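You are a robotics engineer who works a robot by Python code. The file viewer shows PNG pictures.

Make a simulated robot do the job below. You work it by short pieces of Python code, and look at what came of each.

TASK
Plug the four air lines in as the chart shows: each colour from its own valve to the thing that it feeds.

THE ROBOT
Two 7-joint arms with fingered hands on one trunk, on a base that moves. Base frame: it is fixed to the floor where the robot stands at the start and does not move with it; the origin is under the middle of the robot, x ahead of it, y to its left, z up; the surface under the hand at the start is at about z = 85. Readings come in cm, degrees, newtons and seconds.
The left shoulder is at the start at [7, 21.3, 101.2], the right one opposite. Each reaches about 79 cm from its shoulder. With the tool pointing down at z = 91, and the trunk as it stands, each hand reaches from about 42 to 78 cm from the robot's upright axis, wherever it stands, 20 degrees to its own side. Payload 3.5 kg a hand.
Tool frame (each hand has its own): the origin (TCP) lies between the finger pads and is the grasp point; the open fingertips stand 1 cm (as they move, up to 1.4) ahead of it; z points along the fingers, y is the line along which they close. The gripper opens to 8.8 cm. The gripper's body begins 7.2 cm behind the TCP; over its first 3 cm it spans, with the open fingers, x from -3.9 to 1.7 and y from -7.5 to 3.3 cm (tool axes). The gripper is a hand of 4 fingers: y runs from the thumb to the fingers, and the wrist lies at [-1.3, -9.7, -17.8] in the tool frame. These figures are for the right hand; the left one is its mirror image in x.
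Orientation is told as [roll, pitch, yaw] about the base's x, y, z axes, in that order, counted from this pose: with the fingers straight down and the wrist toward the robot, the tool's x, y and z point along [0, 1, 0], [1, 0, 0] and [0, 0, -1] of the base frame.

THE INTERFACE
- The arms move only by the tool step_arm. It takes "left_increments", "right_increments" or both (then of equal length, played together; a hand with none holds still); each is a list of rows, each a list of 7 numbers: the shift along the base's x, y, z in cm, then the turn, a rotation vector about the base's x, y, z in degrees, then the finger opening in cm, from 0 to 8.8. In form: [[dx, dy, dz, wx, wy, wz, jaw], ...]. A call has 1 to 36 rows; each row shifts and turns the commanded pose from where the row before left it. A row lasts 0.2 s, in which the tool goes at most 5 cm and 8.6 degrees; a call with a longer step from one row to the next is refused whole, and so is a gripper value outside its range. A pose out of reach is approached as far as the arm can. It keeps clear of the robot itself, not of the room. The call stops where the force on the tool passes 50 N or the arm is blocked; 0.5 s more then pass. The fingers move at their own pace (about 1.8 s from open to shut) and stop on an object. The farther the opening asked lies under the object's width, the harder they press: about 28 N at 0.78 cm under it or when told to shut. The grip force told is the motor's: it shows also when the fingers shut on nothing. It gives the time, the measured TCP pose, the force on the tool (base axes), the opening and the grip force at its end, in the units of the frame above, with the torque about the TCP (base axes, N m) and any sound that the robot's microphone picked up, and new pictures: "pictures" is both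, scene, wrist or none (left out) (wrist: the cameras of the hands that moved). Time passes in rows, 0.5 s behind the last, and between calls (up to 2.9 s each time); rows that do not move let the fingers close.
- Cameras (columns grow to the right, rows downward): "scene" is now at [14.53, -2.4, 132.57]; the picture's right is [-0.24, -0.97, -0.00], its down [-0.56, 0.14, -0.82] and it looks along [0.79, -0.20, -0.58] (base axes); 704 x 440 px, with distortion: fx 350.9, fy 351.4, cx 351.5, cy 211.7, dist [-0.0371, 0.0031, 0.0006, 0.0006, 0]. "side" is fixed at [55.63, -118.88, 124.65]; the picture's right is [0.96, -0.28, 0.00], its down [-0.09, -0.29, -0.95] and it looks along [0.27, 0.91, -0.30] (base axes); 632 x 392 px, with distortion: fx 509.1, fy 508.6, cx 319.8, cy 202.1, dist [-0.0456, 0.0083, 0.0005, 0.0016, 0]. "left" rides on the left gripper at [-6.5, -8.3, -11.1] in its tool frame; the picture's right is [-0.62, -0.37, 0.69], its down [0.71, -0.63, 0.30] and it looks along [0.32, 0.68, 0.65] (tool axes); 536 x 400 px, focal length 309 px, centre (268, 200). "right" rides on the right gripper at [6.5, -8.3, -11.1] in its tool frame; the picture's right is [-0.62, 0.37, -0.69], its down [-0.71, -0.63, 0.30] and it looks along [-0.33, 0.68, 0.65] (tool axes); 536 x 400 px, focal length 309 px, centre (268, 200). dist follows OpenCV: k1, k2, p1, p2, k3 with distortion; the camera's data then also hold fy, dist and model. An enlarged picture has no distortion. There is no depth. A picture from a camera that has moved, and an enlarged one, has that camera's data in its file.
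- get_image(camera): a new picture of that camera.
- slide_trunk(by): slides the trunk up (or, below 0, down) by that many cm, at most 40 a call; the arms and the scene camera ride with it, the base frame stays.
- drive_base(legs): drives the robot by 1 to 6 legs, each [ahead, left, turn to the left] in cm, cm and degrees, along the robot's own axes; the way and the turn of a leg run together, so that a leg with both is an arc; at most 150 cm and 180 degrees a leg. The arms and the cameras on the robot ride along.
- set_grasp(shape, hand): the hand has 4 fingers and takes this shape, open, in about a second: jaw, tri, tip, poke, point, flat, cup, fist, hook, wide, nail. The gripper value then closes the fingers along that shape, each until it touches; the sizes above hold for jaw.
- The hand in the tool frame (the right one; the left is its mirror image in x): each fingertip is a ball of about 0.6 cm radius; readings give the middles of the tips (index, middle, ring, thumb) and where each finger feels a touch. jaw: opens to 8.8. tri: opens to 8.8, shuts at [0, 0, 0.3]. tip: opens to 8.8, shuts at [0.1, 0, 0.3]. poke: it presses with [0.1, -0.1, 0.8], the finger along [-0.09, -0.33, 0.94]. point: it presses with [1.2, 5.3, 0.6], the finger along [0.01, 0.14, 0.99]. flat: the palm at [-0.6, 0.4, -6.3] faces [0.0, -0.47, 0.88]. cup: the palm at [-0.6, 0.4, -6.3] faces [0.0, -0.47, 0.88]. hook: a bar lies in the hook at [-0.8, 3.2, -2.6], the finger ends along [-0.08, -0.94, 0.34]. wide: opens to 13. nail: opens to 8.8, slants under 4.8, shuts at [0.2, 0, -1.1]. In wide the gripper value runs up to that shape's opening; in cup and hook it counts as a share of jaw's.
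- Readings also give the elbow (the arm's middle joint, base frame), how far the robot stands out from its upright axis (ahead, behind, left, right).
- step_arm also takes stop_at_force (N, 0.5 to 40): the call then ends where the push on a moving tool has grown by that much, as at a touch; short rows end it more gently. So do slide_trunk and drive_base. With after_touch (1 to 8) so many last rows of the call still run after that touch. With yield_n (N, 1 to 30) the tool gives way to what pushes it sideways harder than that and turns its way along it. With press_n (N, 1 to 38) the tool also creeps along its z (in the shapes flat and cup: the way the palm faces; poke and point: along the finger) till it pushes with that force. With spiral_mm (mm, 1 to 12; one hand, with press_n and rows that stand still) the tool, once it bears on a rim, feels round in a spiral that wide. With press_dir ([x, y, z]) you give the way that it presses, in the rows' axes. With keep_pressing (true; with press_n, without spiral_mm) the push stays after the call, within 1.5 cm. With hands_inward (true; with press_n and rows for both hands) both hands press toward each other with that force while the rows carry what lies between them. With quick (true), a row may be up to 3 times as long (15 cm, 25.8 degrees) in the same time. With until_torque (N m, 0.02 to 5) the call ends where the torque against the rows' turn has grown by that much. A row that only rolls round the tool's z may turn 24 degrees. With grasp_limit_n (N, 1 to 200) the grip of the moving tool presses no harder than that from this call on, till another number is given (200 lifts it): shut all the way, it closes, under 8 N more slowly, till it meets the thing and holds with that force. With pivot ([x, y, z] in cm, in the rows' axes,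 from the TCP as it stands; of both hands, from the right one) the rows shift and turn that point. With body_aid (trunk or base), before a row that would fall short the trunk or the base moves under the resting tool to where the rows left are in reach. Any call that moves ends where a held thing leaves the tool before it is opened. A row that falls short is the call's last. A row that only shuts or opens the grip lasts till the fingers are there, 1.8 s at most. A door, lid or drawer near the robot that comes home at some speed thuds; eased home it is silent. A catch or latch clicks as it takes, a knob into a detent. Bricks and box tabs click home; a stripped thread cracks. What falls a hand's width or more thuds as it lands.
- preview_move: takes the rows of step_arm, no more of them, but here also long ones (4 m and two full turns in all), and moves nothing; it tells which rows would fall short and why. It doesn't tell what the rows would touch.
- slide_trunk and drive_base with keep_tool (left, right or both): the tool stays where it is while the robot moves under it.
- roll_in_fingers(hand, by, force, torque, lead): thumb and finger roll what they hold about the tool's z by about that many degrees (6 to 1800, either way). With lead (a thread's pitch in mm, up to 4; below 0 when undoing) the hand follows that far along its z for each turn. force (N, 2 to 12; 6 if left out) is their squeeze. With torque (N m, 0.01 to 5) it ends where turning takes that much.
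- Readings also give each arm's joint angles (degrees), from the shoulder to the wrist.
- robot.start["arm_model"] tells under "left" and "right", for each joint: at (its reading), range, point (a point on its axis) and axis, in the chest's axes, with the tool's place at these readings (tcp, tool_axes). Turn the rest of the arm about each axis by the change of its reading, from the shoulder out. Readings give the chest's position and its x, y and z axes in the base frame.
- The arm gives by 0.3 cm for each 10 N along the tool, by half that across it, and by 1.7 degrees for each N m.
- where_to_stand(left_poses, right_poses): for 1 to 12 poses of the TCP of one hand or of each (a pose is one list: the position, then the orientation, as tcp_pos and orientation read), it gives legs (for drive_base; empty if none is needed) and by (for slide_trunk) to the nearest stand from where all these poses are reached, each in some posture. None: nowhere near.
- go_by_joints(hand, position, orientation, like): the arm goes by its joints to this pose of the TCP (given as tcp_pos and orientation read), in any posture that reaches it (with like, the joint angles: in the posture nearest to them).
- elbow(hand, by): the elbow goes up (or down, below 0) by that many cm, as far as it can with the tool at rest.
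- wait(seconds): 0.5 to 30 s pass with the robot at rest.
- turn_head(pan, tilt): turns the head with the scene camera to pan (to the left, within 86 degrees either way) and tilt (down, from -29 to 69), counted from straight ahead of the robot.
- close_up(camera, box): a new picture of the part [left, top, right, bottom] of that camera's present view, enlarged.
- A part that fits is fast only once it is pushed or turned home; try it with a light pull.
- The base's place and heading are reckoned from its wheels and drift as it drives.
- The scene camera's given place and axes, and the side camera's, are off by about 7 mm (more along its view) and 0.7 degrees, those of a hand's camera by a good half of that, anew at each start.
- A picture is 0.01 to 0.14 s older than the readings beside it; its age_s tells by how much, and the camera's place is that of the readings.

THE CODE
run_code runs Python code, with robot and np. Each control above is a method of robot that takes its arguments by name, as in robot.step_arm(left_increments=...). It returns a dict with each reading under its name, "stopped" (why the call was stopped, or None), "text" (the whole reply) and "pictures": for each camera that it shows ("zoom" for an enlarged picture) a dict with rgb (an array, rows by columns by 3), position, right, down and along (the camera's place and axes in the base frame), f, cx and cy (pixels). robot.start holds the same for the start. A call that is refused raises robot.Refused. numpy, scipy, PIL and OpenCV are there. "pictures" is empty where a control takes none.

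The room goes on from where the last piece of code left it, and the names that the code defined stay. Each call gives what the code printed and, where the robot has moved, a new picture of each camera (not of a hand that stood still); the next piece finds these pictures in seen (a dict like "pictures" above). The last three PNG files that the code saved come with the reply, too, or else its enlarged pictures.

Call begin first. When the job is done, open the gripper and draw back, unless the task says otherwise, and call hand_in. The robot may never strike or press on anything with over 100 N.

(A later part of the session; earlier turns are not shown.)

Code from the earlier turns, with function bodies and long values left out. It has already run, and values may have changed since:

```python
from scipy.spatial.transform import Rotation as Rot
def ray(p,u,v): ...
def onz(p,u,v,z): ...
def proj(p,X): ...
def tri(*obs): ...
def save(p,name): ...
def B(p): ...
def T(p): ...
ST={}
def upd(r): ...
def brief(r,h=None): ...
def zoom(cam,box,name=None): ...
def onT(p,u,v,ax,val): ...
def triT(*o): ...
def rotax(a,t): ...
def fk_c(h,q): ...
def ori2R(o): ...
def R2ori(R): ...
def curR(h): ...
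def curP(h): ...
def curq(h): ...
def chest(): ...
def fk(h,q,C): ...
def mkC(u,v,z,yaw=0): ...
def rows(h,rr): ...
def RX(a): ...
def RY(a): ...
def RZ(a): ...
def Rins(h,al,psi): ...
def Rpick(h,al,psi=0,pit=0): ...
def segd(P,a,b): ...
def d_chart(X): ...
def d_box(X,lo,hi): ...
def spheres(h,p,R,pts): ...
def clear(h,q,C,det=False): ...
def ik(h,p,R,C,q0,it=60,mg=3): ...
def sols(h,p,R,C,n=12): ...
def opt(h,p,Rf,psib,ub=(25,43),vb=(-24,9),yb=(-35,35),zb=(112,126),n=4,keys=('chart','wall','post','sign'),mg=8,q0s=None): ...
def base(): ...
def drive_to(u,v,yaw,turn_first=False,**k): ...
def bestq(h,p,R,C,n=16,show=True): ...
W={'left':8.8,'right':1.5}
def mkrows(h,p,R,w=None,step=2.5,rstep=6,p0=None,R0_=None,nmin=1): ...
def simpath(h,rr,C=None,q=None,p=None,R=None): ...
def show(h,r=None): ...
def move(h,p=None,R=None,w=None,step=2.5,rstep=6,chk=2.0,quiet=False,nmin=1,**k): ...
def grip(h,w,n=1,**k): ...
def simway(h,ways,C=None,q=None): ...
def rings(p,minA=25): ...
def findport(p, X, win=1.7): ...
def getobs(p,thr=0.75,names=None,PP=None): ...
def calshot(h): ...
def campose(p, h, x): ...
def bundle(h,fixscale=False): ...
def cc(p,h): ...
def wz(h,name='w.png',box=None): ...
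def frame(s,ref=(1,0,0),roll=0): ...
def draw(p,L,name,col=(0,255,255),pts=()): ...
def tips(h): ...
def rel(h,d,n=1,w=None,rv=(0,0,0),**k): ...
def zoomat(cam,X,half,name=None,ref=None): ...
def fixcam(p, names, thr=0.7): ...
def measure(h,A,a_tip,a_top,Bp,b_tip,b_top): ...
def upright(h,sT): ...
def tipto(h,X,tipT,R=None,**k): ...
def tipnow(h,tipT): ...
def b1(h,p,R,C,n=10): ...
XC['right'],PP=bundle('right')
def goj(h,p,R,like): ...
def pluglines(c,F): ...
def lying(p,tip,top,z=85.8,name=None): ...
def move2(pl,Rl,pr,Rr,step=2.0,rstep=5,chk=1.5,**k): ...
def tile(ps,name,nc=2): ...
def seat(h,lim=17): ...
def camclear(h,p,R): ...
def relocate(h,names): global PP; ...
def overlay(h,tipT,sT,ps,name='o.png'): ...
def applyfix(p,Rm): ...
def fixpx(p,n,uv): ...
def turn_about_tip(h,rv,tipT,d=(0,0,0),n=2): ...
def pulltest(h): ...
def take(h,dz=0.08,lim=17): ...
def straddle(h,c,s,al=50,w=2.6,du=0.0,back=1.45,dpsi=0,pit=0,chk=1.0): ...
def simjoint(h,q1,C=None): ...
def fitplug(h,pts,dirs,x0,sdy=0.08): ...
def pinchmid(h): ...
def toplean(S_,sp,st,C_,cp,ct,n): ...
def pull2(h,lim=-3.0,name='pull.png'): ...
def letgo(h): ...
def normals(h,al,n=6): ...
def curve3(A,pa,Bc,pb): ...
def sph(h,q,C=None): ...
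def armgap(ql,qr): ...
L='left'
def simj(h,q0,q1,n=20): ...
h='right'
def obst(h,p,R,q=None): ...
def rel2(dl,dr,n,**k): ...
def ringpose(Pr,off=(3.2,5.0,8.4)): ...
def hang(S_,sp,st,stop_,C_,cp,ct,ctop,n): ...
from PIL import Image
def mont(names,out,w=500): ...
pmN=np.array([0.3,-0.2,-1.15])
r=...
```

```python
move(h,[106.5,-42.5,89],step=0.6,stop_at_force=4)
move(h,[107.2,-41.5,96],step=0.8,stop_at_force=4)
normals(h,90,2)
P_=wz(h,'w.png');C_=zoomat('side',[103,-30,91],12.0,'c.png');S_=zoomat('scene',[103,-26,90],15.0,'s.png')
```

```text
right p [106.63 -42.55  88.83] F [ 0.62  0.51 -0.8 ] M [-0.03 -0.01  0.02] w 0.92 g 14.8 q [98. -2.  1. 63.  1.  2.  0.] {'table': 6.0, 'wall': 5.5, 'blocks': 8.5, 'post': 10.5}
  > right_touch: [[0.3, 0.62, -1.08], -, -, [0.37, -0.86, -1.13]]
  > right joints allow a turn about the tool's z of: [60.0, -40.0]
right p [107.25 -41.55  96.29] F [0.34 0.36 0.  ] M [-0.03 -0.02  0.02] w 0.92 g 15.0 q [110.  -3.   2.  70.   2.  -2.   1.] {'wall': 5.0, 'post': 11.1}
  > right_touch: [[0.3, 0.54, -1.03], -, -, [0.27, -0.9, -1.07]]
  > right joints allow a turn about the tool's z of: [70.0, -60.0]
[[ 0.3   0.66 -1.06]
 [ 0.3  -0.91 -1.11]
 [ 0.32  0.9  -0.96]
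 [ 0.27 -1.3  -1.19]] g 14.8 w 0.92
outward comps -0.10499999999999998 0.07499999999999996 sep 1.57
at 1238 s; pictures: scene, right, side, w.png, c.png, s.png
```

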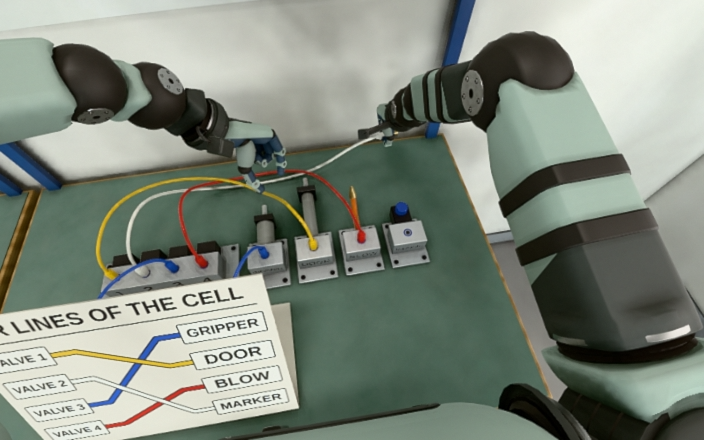

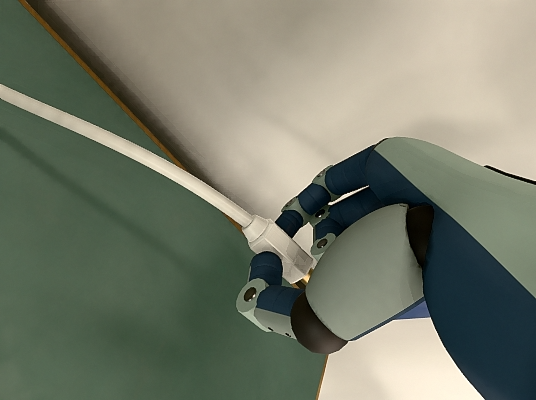

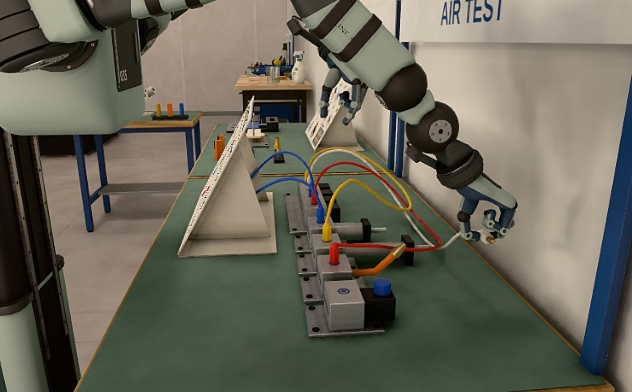

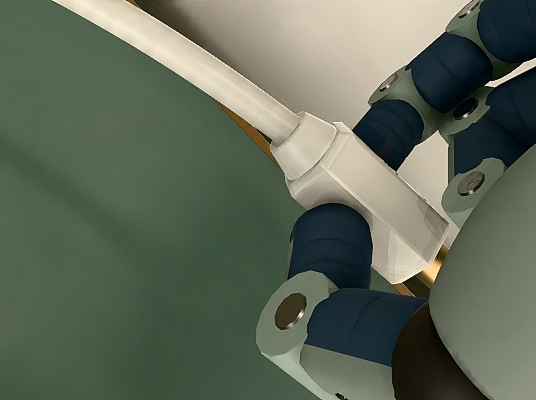

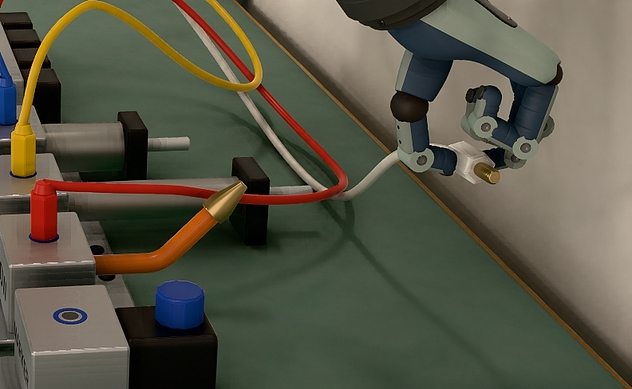

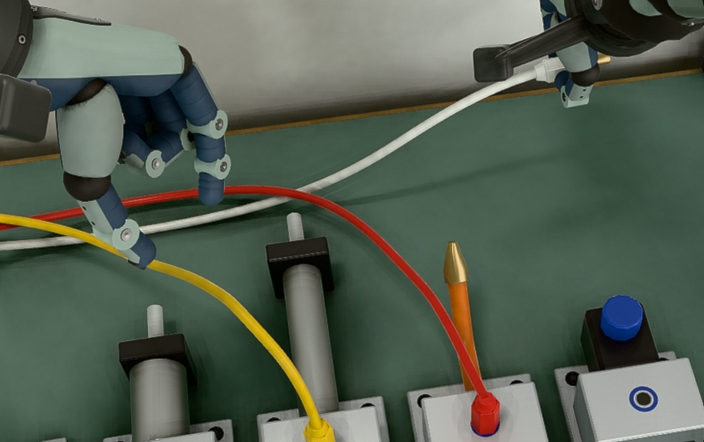

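```python
move(h,[106,-39.5,106],step=0.8,stop_at_force=4)
normals(h,90,2);print(armgap(curq(L),curq(h)))
P_=wz(h,'w.png');C_=zoomat('side',[101,-30,96],14.0,'c.png');S_=zoomat('scene',[101,-22,94],18.0,'s.png')
```

```text
right p [106.19 -39.51 106.  ] F [ 0.01  0.51 -0.4 ] M [-0.04 -0.01 -0.01] w 0.91 g 15.4 q [126.  -5.   4.  80.   3.  -8.   3.] {'wall': 6.1, 'sign': 9.0}
  > right_touch: [[0.24, 0.54, -1.08], -, -, [0.28, -0.96, -1.06]]
  > right joints allow a turn about the tool's z of: [60.0, -80.0]
[[ 0.28  0.61 -1.09]
 [ 0.33 -0.91 -1.06]
 [ 0.32  0.9  -0.96]
 [ 0.27 -1.3  -1.19]] g 15.2 w 0.91
outward comps -0.1299999999999999 0.1299999999999999 sep 1.52
(11.2, (np.int64(18), np.int64(15)))
at 1243 s; pictures: scene, right, side, w.png, c.png, s.png
```

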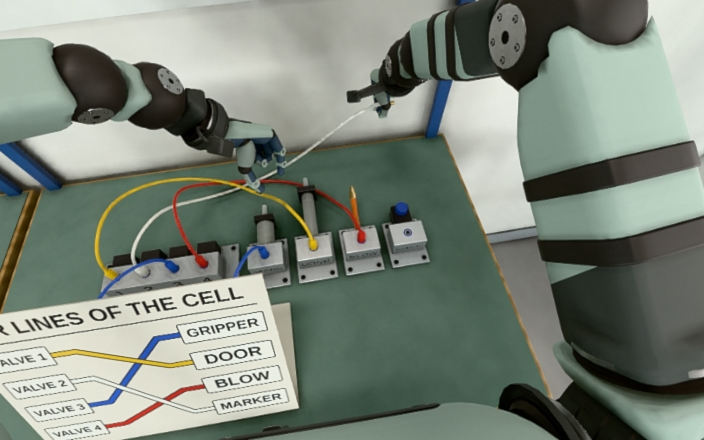

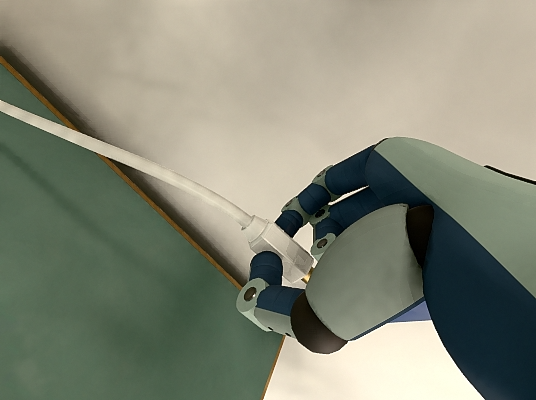

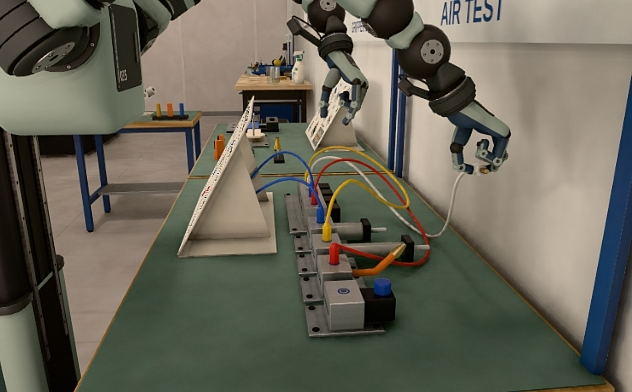

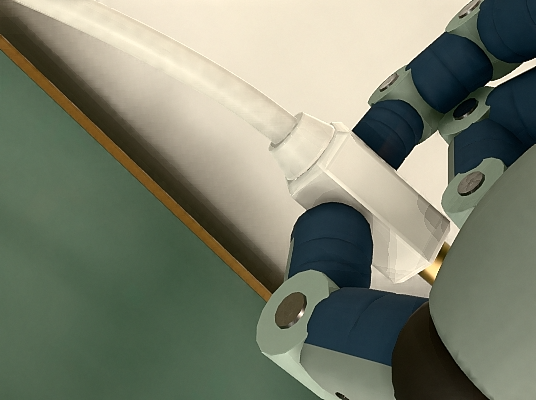

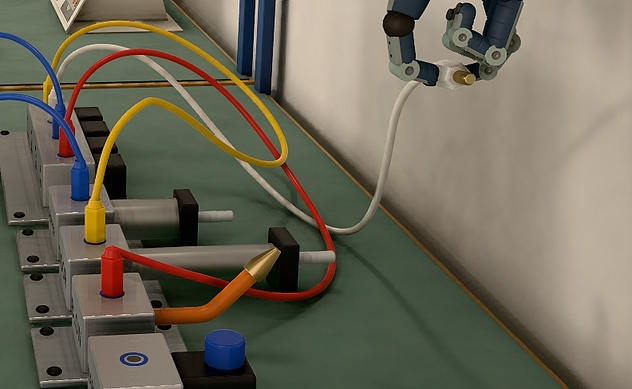

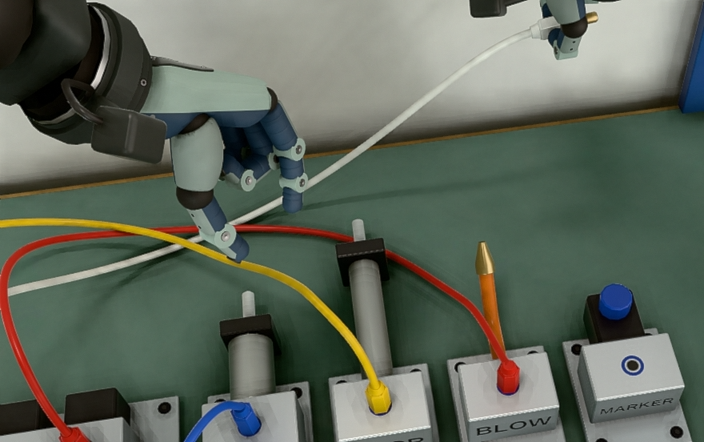

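```python
qi=np.array([91,19,18,66,-45,-47,-31.])
for ps in (0,15,30,45,60):
  for al in (46,56):
    R=Rins(h,al,ps);pp=PP['M']+[0,0,1.6]-R@pmN
    q,e=ik(h,pp,R,chest(),qi)
    print(ps,al,obst(h,pp,R,qi),np.round(q))
print(curq(L),curP(L))
for ps,pit in((-15,18),(-15,28),(-30,20),(0,20)):
    RL=RZ(ps)@RY(pit)@Rins(L,40,0)
    for X in([98,-36,100],[95,-37,101],[88.3,-38.9,103]):
        q,e=ik(L,np.array(X,float),RL,chest(),curq(L));print(ps,pit,X,round(e,1),np.round(q),{k:v[0] for k,v in clear(L,q,chest(),True).items() if v[0]<8})
```

```text
0 46 {'e': 0, 'nozzle': (11.7, 20), 'knob': (1.7, 20), 'cyl': (19.6, 20), 'blk': (0.7, 21), 'table': (5.8, 21)} [ 98.  42.   8. 104. -43.   9. -33.]
0 56 {'e': 0, 'nozzle': (11.8, 20), 'knob': (1.6, 20), 'cyl': (19.7, 20), 'blk': (0.1, 21), 'table': (5.2, 21)} [ 90.  46.  15.  98. -49.   0. -30.]
15 46 {'e': 0, 'nozzle': (10.8, 20), 'knob': (1.1, 20), 'cyl': (18.7, 20), 'blk': (0.7, 21), 'table': (5.8, 21)} [ 98.  39.   7.  94. -44.  -8. -33.]
15 56 {'e': 0, 'nozzle': (10.9, 20), 'knob': (1.0, 20), 'cyl': (18.8, 20), 'blk': (0.1, 21), 'table': (5.2, 21)} [ 89.  43.  15.  86. -48. -18. -28.]
30 46 {'e': 0, 'nozzle': (10.0, 20), 'knob': (1.0, 20), 'cyl': (17.8, 20), 'blk': (0.7, 21), 'table': (5.8, 21)} [ 95.  36.   9.  83. -46. -25. -33.]
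30 56 {'e': 0, 'nozzle': (10.0, 20), 'knob': (0.7, 20), 'cyl': (17.9, 20), 'blk': (0.1, 21), 'table': (5.2, 21)} [ 85.  40.  20.  73. -49. -36. -26.]
45 46 {'e': 0, 'nozzle': (9.3, 20), 'knob': (0.7, 18), 'cyl': (16.9, 20), 'blk': (0.7, 21), 'table': (5.8, 21)} [ 90.  33.  13.  69. -48. -42. -33.]
45 56 {'e': 0, 'nozzle': (9.2, 20), 'knob': (0.1, 18), 'cyl': (17.0, 20), 'blk': (0.1, 21), 'table': (5.2, 21)} [ 78.  36.  29.  57. -50. -56. -24.]
60 46 {'e': 0, 'nozzle': (8.8, 20), 'knob': (0.2, 18), 'cyl': (16.1, 20), 'blk': (0.7, 21), 'table': (5.8, 21)} [ 83.  29.  22.  54. -49. -61. -33.]
60 56 {'e': 0, 'nozzle': (8.7, 20), 'knob': (-0.6, 18), 'cyl': (16.1, 20), 'blk': (0.2, 21), 'table': (5.2, 21)} [ 69.  30.  44.  39. -45. -80. -27.]
[133.9  28.9  42.6 107.9  22.3 -22.6 -35.8] [ 87.93 -17.98 112.05]
-15 18 [98, -36, 100] 0 [ 97.   1.  53.  62.  17. -19.  -4.] {}
-15 18 [95, -37, 101] 0 [101.   3.  54.  72.  18. -12.  -1.] {}
-15 18 [88.3, -38.9, 103] 0 [107.   4.  57.  90.  21.  -1.   7.] {}
-15 28 [98, -36, 100] 0 [ 95.  -5.  52.  48.  22. -34.  -1.] {}
-15 28 [95, -37, 101] 0 [ 99.  -2.  54.  61.  23. -27.   3.] {}
-15 28 [88.3, -38.9, 103] 0 [106.   2.  57.  82.  24. -15.  11.] {}
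-30 20 [98, -36, 100] 0 [ 93.  -6.  50.  42.  16. -41. -15.] {}
-30 20 [95, -37, 101] 0 [ 98.  -2.  52.  57.  17. -33. -13.] {}
-30 20 [88.3, -38.9, 103] 0 [105.   2.  55.  79.  18. -19.  -6.] {}
0 20 [98, -36, 100] 0 [99.  2. 55. 71. 23. -5. 11.] {}
0 20 [95, -37, 101] 0 [102.   3.  56.  79.  24.  -0.  15.] {}
0 20 [88.3, -38.9, 103] 0 [108.   2.  58.  95.  28.   9.  25.] {}
at 1243 s; pictures: none, as the robot has not moved
```

```python
R=Rins(h,15,0)
move(h,np.array([99,-42,106.])-R@pmN,R,step=0.8,rstep=2,stop_at_force=4)
R=Rins(h,25,0)
move(h,np.array([93.5,-45.5,103.])-R@pmN,R,step=0.8,rstep=2,stop_at_force=4)
normals(h,90,2);print(armgap(curq(L),curq(h)))
P_=wz(h,'w.png');C_=zoomat('side',[96,-34,97],12.0,'c.png');S_=zoomat('scene',[96,-28,96],15.0,'s.png')
```

```text
right p [ 98.97 -41.86 104.83] F [ 0.72 -1.19 -0.1 ] M [-0.02  0.03  0.  ] w 0.9 g 15.2 q [132.  10.   3. 100.  -9.   4.  -2.] {}
  > right_touch: [[0.28, 0.71, -1.12], -, -, [0.09, -0.87, -1.07]]
  > right joints allow a turn about the tool's z of: [140.0, -90.0]
right p [ 93.57 -45.39 101.8 ] F [ 0.02 -0.1   0.7 ] M [-0.04  0.05  0.  ] w 0.83 g 14.6 q [130.  24.  -4. 109. -22.   9. -15.] {}
  > right_touch: [[0.21, 0.49, -1.09], -, -, [0.18, -0.93, -1.08]]
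  > right joints allow a turn about the tool's z of: [260.0, -100.0]
[[ 0.32  0.56 -1.08]
 [ 0.17 -0.9  -1.07]
 [ 0.32  0.9  -0.96]
 [ 0.23 -1.33 -1.23]] g 14.5 w 0.83
outward comps -0.1200000000000001 0.15999999999999992 sep 1.4649999999999999
(21.9, (np.int64(20), np.int64(15)))
at 1251 s; pictures: scene, right, side, w.png, c.png, s.png
```

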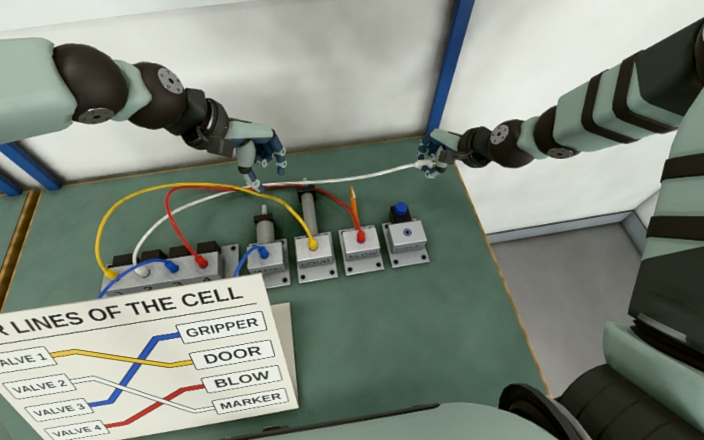

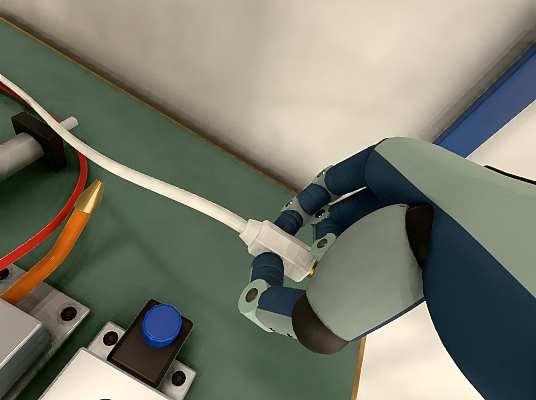

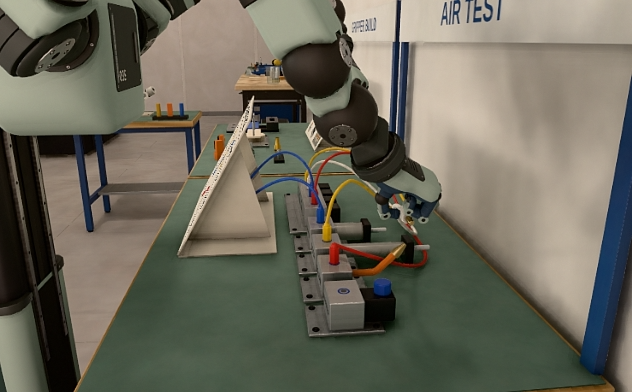

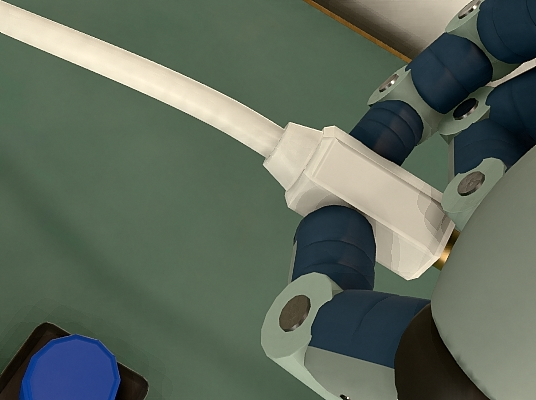

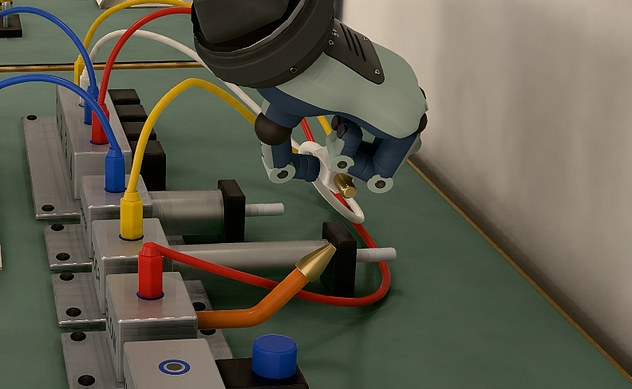

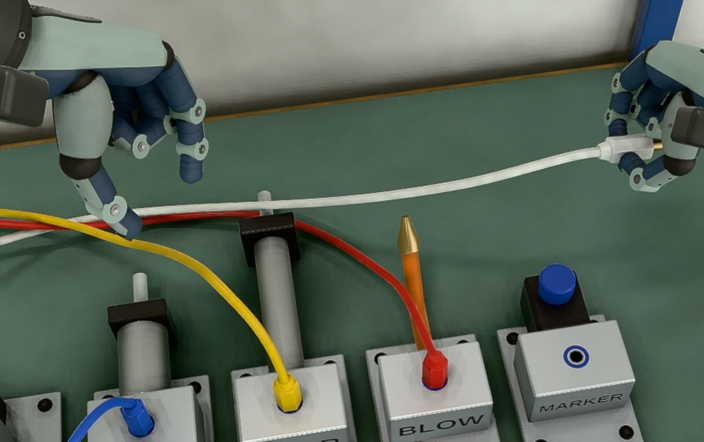

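```python
Rr=cc(robot.get_image(camera='right')['pictures']['right'],'right')
Xw=curve3(S_,[(598,152),(560,158),(520,171),(480,181),(440,189),(400,195),(350,200),(300,204)],Rr,[(243,227),(220,212),(190,198),(150,185),(115,168),(85,150),(60,130),(35,108),(10,85)])
print(np.linalg.norm(np.diff(Xw,axis=0),axis=1).cumsum())
Lz=zoom('left',[150,20,450,244],'l.png')
```

```text
(598, 152) [ 87.81 -40.83 110.6 ] 0.11
(560, 158) [ 88.99 -39.23 108.99] 0.11
(520, 171) [ 90.27 -37.42 106.91] 0.06
(480, 181) [ 91.7  -35.47 104.74] 0.16
(440, 189) [ 93.28 -33.39 102.45] 0.21
(400, 195) [ 95.03 -31.15 100.02] 0.2
(350, 200) [ 97.49 -28.09  96.77] 0.1
(300, 204) [100.25 -24.69  93.17] 0.04
[ 2.56  5.6   8.85 12.32 16.07 21.16 26.83]
at 1251 s; pictures: l.png
```

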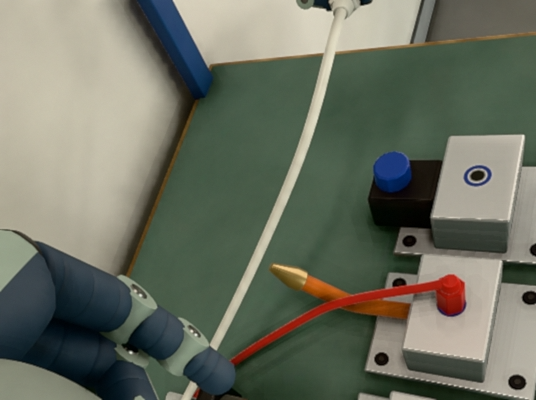

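```python
Lz=cc(Lz,'left')
Xw=curve3(S_,[(598,152),(560,158),(520,171),(480,181),(440,189),(400,195),(350,200)],Lz,[(341,14),(332,45),(322,85),(309,135),(290,180),(270,228),(248,275),(225,322),(205,362),(187,398)])
print(np.linalg.norm(np.diff(Xw,axis=0),axis=1).cumsum())
print('pinch',curP(h)+curR(h)@pmN)
print(curve3(Rr,[(243,227),(220,212),(190,198),(150,185),(115,168),(85,150)],Lz,[(341,14),(332,45),(322,85),(309,135),(290,180),(270,228),(248,275),(225,322),(205,362),(187,398)]))
```

```text
(598, 152) [ 93.16 -43.35 103.54] 0.18
(560, 158) [ 92.31 -40.57 104.84] 0.0
(520, 171) [ 92.88 -38.36 103.36] 0.0
(480, 181) [ 93.07 -35.92 102.64] 0.01
(440, 189) [ 94.51 -33.71 100.45] 0.0
(400, 195) [ 95.66 -31.28  98.85] 0.0
(350, 200) [ 97.44 -28.09  96.67] 0.0
[ 3.19  5.91  8.46 11.88 15.01 19.27]
pinch [ 93.37 -45.63 102.98]
(243, 227) [ 93.31 -43.91 102.97] 0.06
(220, 212) [ 92.81 -42.8  103.84] 0.0
(190, 198) [ 92.46 -41.58 104.3 ] 0.11
(150, 185) [ 93.08 -39.44 102.77] 0.11
(115, 168) [ 93.1  -37.63 102.49] 0.1
(85, 150) [ 92.82 -36.38 102.95] 0.11
[[ 93.31 -43.91 102.97]
 [ 92.81 -42.8  103.84]
 [ 92.46 -41.58 104.3 ]
 [ 93.08 -39.44 102.77]
 [ 93.1  -37.63 102.49]
 [ 92.82 -36.38 102.95]]
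at 1251 s; pictures: none, as the robot has not moved
```

```python
RL=RZ(-20)@RY(20)@Rins(L,40,0);Xh=np.array([94.3,-34,100.8])
for d in(-4,2):
    q,e=ik(L,Xh+d*RL[:,2],RL,chest(),curq(L));print(e,np.round(q),armgap(q,curq(h)),obst(L,Xh+d*RL[:,2],RL))
move(L,Xh-7*RL[:,2]+[0,0,2],RL,w=3.6,step=1.5,rstep=4,stop_at_force=5)
move(L,Xh-2.5*RL[:,2],RL,step=1,stop_at_force=4)
Lz=cc(zoom('left',[150,130,400,316],'l.png'),'left');C_=zoomat('side',Xh,8.0,'c.png');S_=zoomat('scene',Xh,8.0,'s.png');print(tips(L))
```

```text
0 [104.   9.  53.  71.  18. -24.  -6.] (13.7, (np.int64(15), np.int64(15))) {'e': 0, 'nozzle': (10.4, 20), 'knob': (17.2, 20), 'cyl': (14.8, 21), 'blk': (16.7, 21), 'table': (18.8, 20)}
0 [ 99.   6.  53.  73.  16. -17.  -5.] (9.2, (np.int64(15), np.int64(15))) {'e': 0, 'nozzle': (6.3, 20), 'knob': (11.2, 20), 'cyl': (12.5, 18), 'blk': (11.6, 21), 'table': (14.5, 20)}
left p [ 97.65 -30.42 107.95] F [ 0.31  0.56 -0.3 ] M [ 0.02 -0.01 -0.02] w 3.59 g 0.1 q [109.  11.  53.  71.  20. -30.  -6.] {'wall': 11.9, 'sign': 11.3}
  > right_touch: [[0.26, 0.67, -1.06], -, -, [0.17, -0.95, -1.1]]
  > left joints allow a turn about the tool's z of: [70.0, -60.0]
left p [ 95.42 -32.69 102.53] F [0.3  0.05 0.6 ] M [-0.02  0.01  0.02] w 3.59 g 0.2 q [103.   9.  53.  74.  17. -21.  -6.] {}
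  > right_touch: [[0.3, 0.6, -1.06], -, -, [0.18, -0.9, -1.14]]
  > left joints allow a turn about the tool's z of: [70.0, -60.0]
[array([ 97.32, -33.63, 101.62]), array([ 93.1 , -32.02, 103.33])]
at 1261 s; pictures: scene, left, side, l.png, c.png, s.png
```

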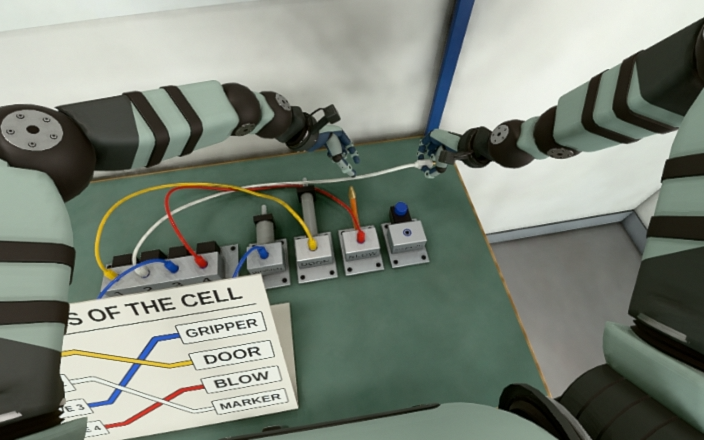

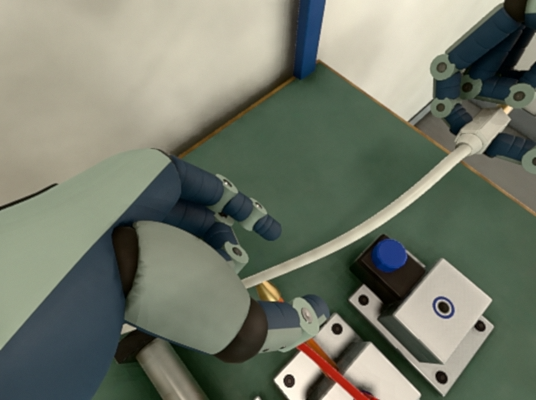

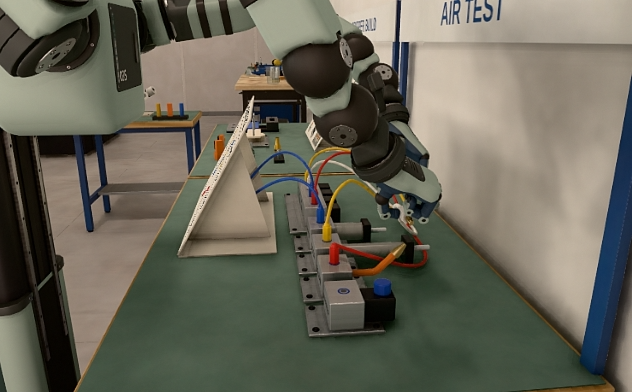

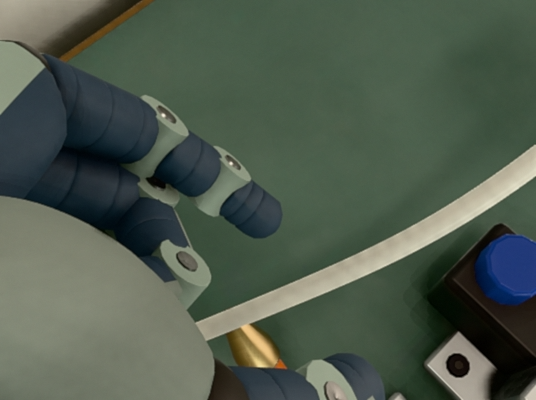

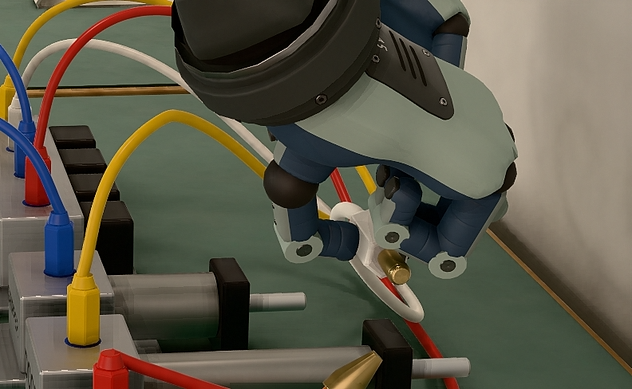

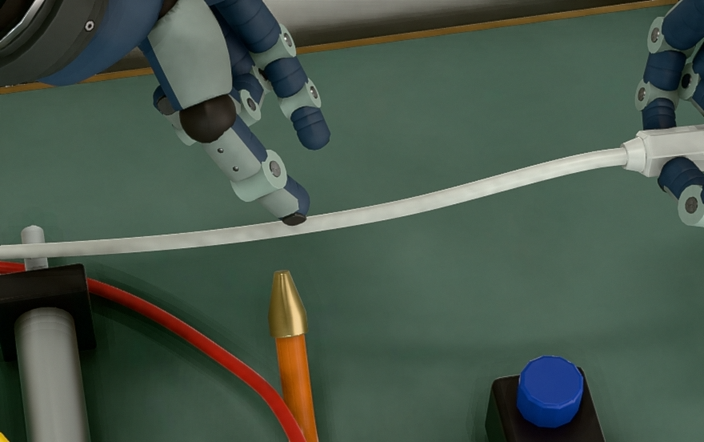

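```python
Xw=curve3(S_,[(480,187),(440,199),(400,208),(360,216),(320,223),(280,230),(240,235)],Lz,[(535,160),(500,187),(460,213),(420,236),(380,257),(340,274),(300,291),(250,311),(205,329)])
print((Xw-curP(L))@curR(L))
print(curve3(Rr,[(150,185),(115,168),(85,150),(60,130)],Lz,[(535,160),(500,187),(460,213),(420,236),(380,257),(340,274),(300,291),(250,311),(205,329)]))
Image.fromarray(robot.get_image(camera='right')['pictures']['right']['rgb']).save('r.png')
```

```text
(480, 187) [ 93.78 -38.49 102.44] 0.0
(440, 199) [ 94.13 -37.17 101.6 ] 0.0
(400, 208) [ 94.6  -35.83 100.77] 0.0
(360, 216) [ 95.24 -34.52  99.76] 0.01
(320, 223) [ 95.96 -33.16  98.71] 0.01
(280, 230) [ 96.76 -31.76  97.55] 0.01
(240, 235) [ 97.08 -30.73  97.14] 0.48
[[-4.65  0.42  3.81]
 [-3.07  0.59  3.57]
 [-1.48  0.87  3.27]
 [ 0.21  1.37  3.02]
 [ 1.96  1.94  2.75]
 [ 3.81  2.59  2.5 ]
 [ 4.9   2.68  2.1 ]]
(150, 185) [ 93.66 -39.14 101.9 ] 0.11
(115, 168) [ 94.25 -36.74 100.75] 0.11
(85, 150) [ 95.81 -33.38  98.47] 0.11
(60, 130) [ 96.65 -31.    97.98] 0.28
[[ 93.66 -39.14 101.9 ]
 [ 94.25 -36.74 100.75]
 [ 95.81 -33.38  98.47]
 [ 96.65 -31.    97.98]]
at 1261 s; pictures: r.png
```

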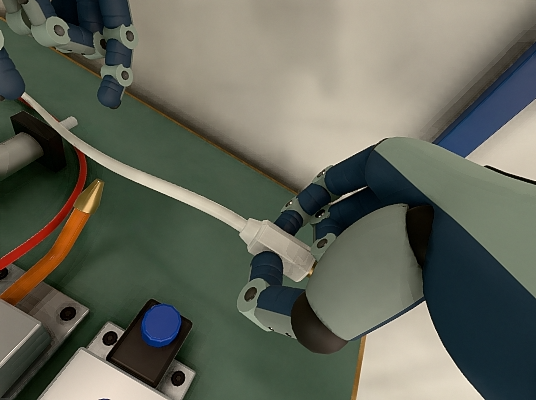

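```python
p0=curP(L);p1=p0+RL@np.array([0,1.2,0.5]);p2=p0+RL@np.array([0,1.25,4.9])
print(obst(L,p2,RL))
move(L,p1,RL,step=0.8,stop_at_force=3);move(L,p2,RL,step=0.6,stop_at_force=3)
Lz=cc(zoom('left',[150,130,400,316],'l0.png'),'left')
r=grip(L,0.05,4,grasp_limit_n=5);show(L,r);show(h)
Lz=cc(zoom('left',[150,130,400,316],'l.png'),'left');S_=zoomat('scene',Xh,8.0,'s.png');print(tips(L))
```

```text
{'e': 0, 'nozzle': (5.3, 21), 'knob': (10.7, 20), 'cyl': (12.0, 18), 'blk': (11.4, 21), 'table': (13.7, 20)}
left p [ 96.15 -33.33 101.84] F [-0.48 -0.18 -0.9 ] M [-0.   -0.03  0.  ] w 3.59 g 0.0 q [102.   6.  52.  69.  17. -23.  -6.] {'chart': 11.9}
  > right_touch: [[0.33, 0.59, -1.14], -, -, [0.24, -0.9, -1.07]]
  > left joints allow a turn about the tool's z of: [60.0, -50.0]
left p [ 94.4  -35.63  98.53] F [-0.08 -0.12 -0.2 ] M [-0.    0.01 -0.01] w 3.59 g 0.1 q [ 98.   4.  52.  70.  15. -17.  -6.] {'chart': 10.5, 'blocks': 9.2}
  > right_touch: [[0.25, 0.59, -1.05], -, -, [0.15, -0.89, -1.13]]
  > left joints allow a turn about the tool's z of: [60.0, -50.0]
left p [ 94.38 -35.63  98.53] F [-0.5   1.13 -0.4 ] M [-0.01 -0.02 -0.01] w 0.02 g 4.9 q [ 98.   4.  52.  70.  15. -17.  -6.] {'chart': 10.5, 'blocks': 9.2}
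  > left_mean force: [-0.14, -0.06, -0.19]
  > right_mean force: [0.28, 0.02, -0.17]
  > right_touch: [[0.33, 0.61, -1.1], -, -, [0.25, -0.84, -1.09]]
  > left joints allow a turn about the tool's z of: [60.0, -50.0]
right p [ 93.5  -45.64 101.8 ] F [-0.1  -0.02 -0.6 ] M [0. 0. 0.] w 0.86 g 14.9 q [131.  24.  -4. 109. -22.   9. -15.] {}
[array([ 94.35, -36.03,  98.36]), array([ 93.83, -35.6 ,  98.53])]
at 1266 s; pictures: scene, left, side, l0.png, l.png, s.png
```

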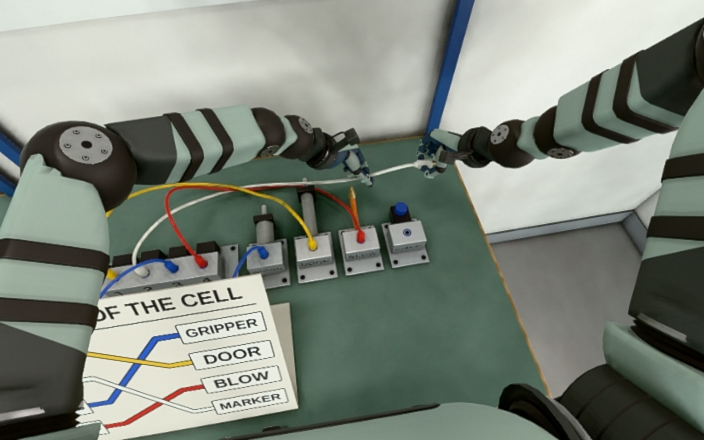

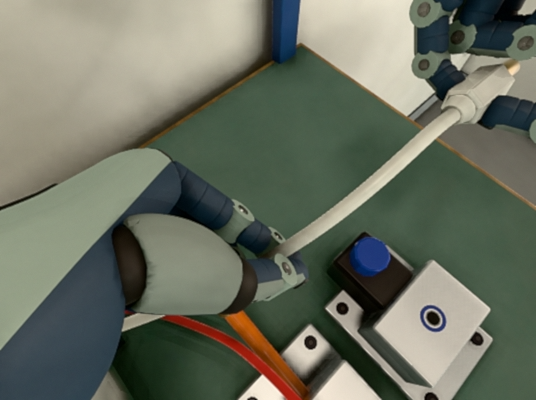

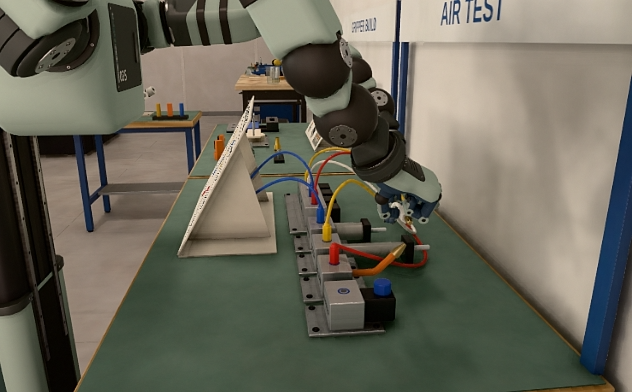

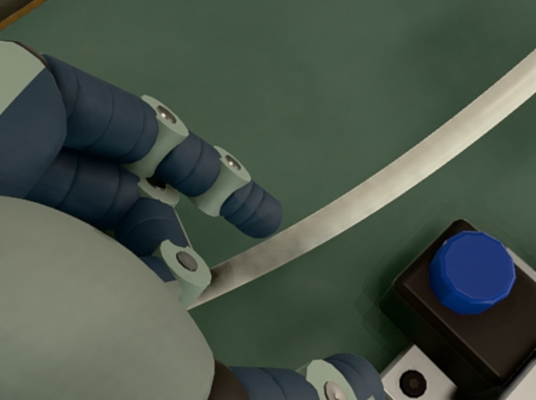

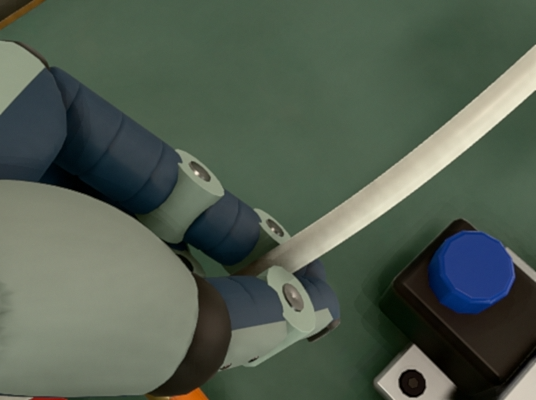

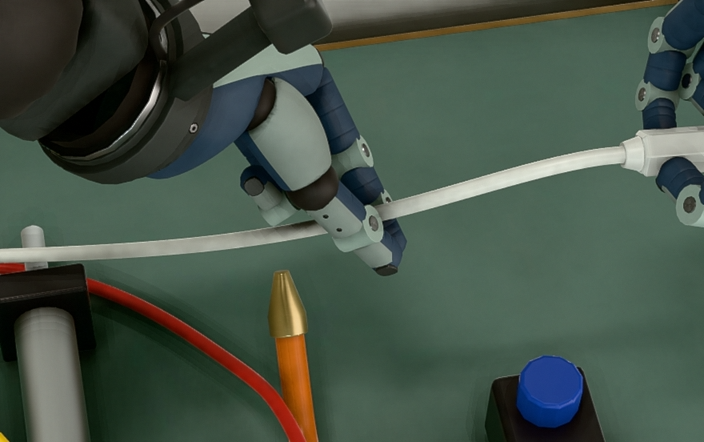

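```python
from scipy.spatial.transform import Slerp
rT=np.array([0,0,-1.0])  # hose point in left tool frame once it rests in the ring
pin0=curP(h)+curR(h)@pmN;rg0=curP(L)+curR(L)@np.array([0,0,-1.9])
pin1=np.array([87.2,-43.0,96.5]);v0=rg0-pin0;v1=np.array([2.4,4.3,9.9])
RLa=curR(L);RLb=RZ(-30)@RY(12)@Rins(L,8,0);RRa=curR(h);RRb=Rins(h,44,12)
sl=lambda A,Bm,t:Slerp([0,1],Rot.from_matrix([A,Bm]))(t).as_matrix()
def stage(t):
    pin=pin0+(pin1-pin0)*t;d=(1-t)*v0/np.linalg.norm(v0)+t*v1/np.linalg.norm(v1);d/=np.linalg.norm(d)
    rg=pin+d*((1-t)*np.linalg.norm(v0)+t*np.linalg.norm(v1))
    Rl=sl(RLa,RLb,t);Rr_=sl(RRa,RRb,t)
    return rg-Rl@np.array([0,0,-1.9+0.9*min(1,4*t)]),Rl,pin-Rr_@pmN,Rr_
ql=curq(L);qr=curq(h)
for t in(0.2,0.4,0.6,0.8,1.0):
    a=stage(t);ql,e1=ik(L,a[0],a[1],chest(),ql);qr,e2=ik(h,a[2],a[3],chest(),qr)
    print(t,a[0],a[2],e1,e2,np.round(ql),np.round(qr),armgap(ql,qr),obst(h,a[2],a[3],qr)['knob'],{k:v[0] for k,v in clear(L,ql,chest(),True).items() if v[0]<8})
```

```text
0.2 [ 93.96 -34.4  100.34] [ 92.26 -44.99 100.52] 0 0 [103.   3.  50.  73.  18. -17.  -8.] [127.  27.  -4. 108. -27.   7. -18.] (10.0, (np.int64(15), np.int64(15))) (11.2, 21) {}
0.4 [ 93.22 -34.29 102.52] [ 91.02 -44.33  99.25] 0 0 [109.   1.  50.  77.  22. -17.  -9.] [124.  30.  -4. 107. -32.   4. -22.] (9.9, (np.int64(20), np.int64(20))) (9.6, 21) {}
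0.6 [ 92.15 -35.39 104.51] [ 89.77 -43.68  97.98] 0 0 [115.  -3.  50.  79.  25. -17.  -9.] [120.  32.  -3. 106. -36.   2. -25.] (9.3, (np.int64(20), np.int64(20))) (7.9, 20) {}
0.8 [ 90.81 -37.14 105.53] [ 88.53 -43.03  96.72] 0 0 [119.  -9.  50.  79.  28. -17. -10.] [115.  34.  -2. 104. -40.  -1. -27.] (8.6, (np.int64(20), np.int64(18))) (6.4, 20) {}
1.0 [ 89.35 -38.72 105.43] [ 87.27 -42.39  95.46] 0 0 [121. -15.  50.  79.  31. -16. -10.] [110.  36.  -0. 101. -44.  -4. -29.] (7.8, (np.int64(20), np.int64(18))) (5.0, 20) {}
at 1266 s; pictures: none, as the robot has not moved
```

```python
r=grip(h,0.0,2,grasp_limit_n=8);show(h)
for t in(0.2,0.4):
    r=move2(*stage(t),step=0.5,rstep=1.5,stop_at_force=3.5)
    if r['stopped']: break
P_=wz(h,'w.png');Lz=zoom('left',[230,60,536,330],'l.png');S_=zoomat('scene',[91,-39,101],8.0,'s.png')
```

```text
right p [ 93.6  -45.43 101.72] F [-0.35 -1.48 -0.8 ] M [0.01 0.02 0.02] w 0.9 g 7.8 q [130.  24.  -4. 109. -22.   9. -14.] {}
left p [ 93.8  -34.36 100.36] F [-0.1  -2.35  0.  ] M [ 0.04 -0.04  0.02] w 0.02 g 4.9 q [104.   4.  50.  75.  18. -17.  -8.] {'blocks': 11.2}
right p [ 92.08 -44.9  100.64] F [-0.69  2.21  0.2 ] M [-0.04  0.02 -0.01] w 0.9 g 8.0 q [128.  27.  -4. 109. -27.   7. -18.] {'blocks': 11.6}
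  > right_touch: [[0.28, 0.59, -1.16], -, -, [0.34, -1.04, -1.09]]
  > left joints allow a turn about the tool's z of: [70.0, -50.0]
  > right joints allow a turn about the tool's z of: [260.0, -90.0]
left p [ 93.35 -34.29 102.59] F [-1.21 -3.56 -3.  ] M [ 0.07  0.01 -0.01] w 0.02 g 4.9 q [109.   2.  51.  78.  23. -16. -10.] {}
right p [ 91.19 -44.37  99.12] F [0.56 3.75 2.3 ] M [-0.05  0.02 -0.01] w 0.9 g 7.5 q [123.  30.  -4. 107. -32.   5. -22.] {'blocks': 9.9}
  > right_touch: [[0.32, 0.61, -1.1], -, -, [0.35, -1.01, -1.13]]
  > left joints allow a turn about the tool's z of: [80.0, -50.0]
  > right joints allow a turn about the tool's z of: [270.0, -80.0]
at 1271 s; pictures: scene, right, left, side, w.png, l.png, s.png
```

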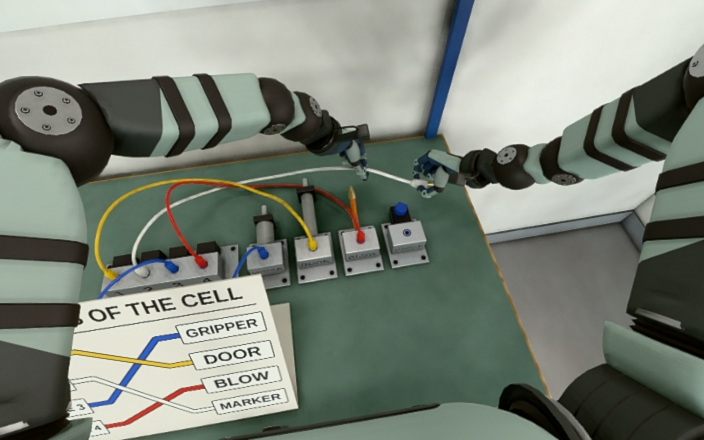

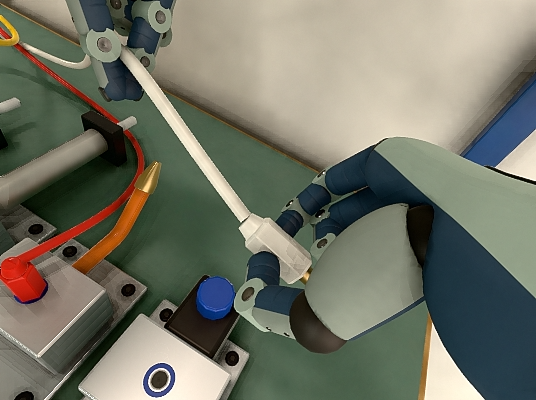

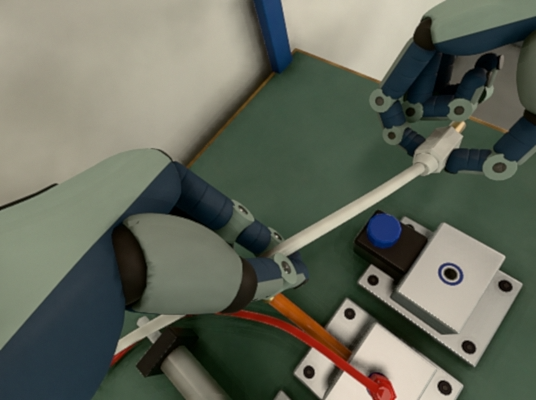

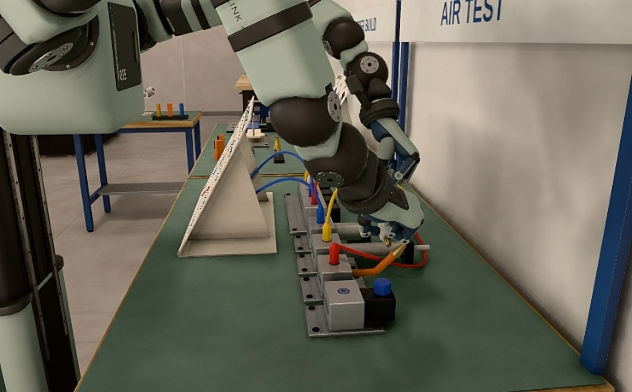

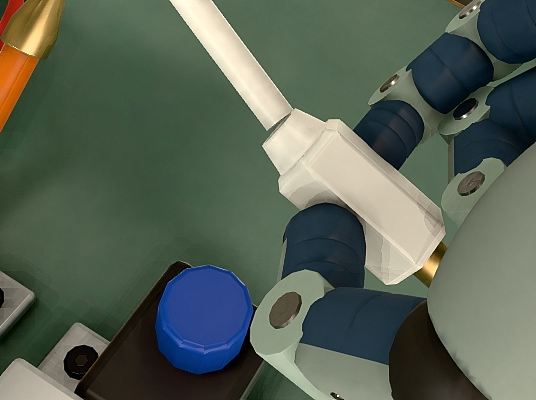

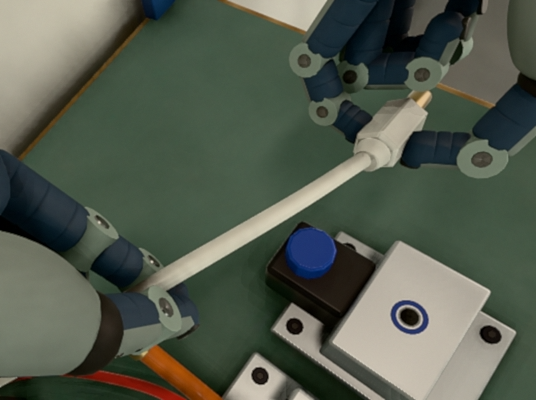

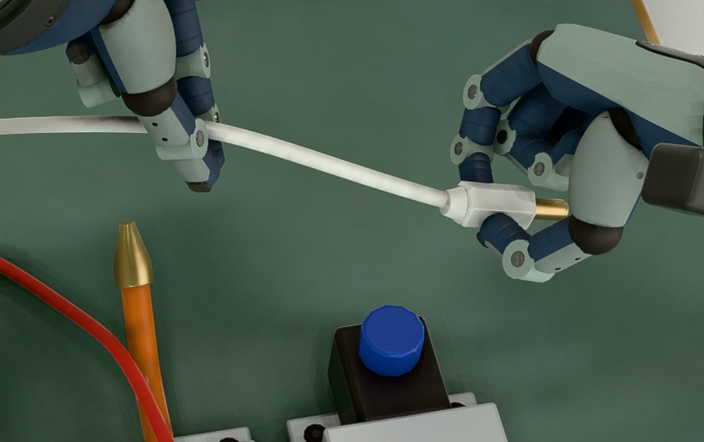

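```python
pin=curP(h)+curR(h)@pmN;rg=curP(L)+curR(L)@np.array([0,0,-1.9]);d=(pin-rg);print(np.linalg.norm(d),d);d/=np.linalg.norm(d)
rel(L,0.9*d,n=3)
r=robot.wait(seconds=0.6);upd(r);print(r.get('left_mean force'),r.get('right_mean force'));show(L);show(h)
P_=wz(h,'w.png');Lz=zoom('left',[230,60,536,330],'l.png');S_=zoomat('scene',[91,-39,101],8.0,'s.png')
```

```text
12.166981827849595 [ -3.09 -11.08  -3.96]
left p [ 93.32 -35.12 102.29] F [ 0.08  0.72 -0.4 ] M [ 0.    0.03 -0.02] w 0.02 g 4.9 q [108.   1.  51.  77.  23. -16. -10.] {}
  > right_touch: [[0.34, 0.54, -1.08], -, -, [0.18, -0.93, -1.12]]
  > left joints allow a turn about the tool's z of: [80.0, -50.0]
[0.3, 0.48, -0.23] [0.04, -0.54, -0.2]
left p [ 93.27 -35.1  102.3 ] F [0.26 0.86 0.5 ] M [ 0.01  0.01 -0.02] w 0.02 g 5.0 q [108.   1.  51.  77.  23. -16. -10.] {}
right p [ 91.1  -44.65  99.05] F [-0.06 -0.82  0.4 ] M [-0.01 -0.02 -0.01] w 0.9 g 7.7 q [123.  30.  -4. 107. -32.   5. -22.] {'blocks': 9.9}
at 1274 s; pictures: scene, left, side, w.png, l.png, s.png
```

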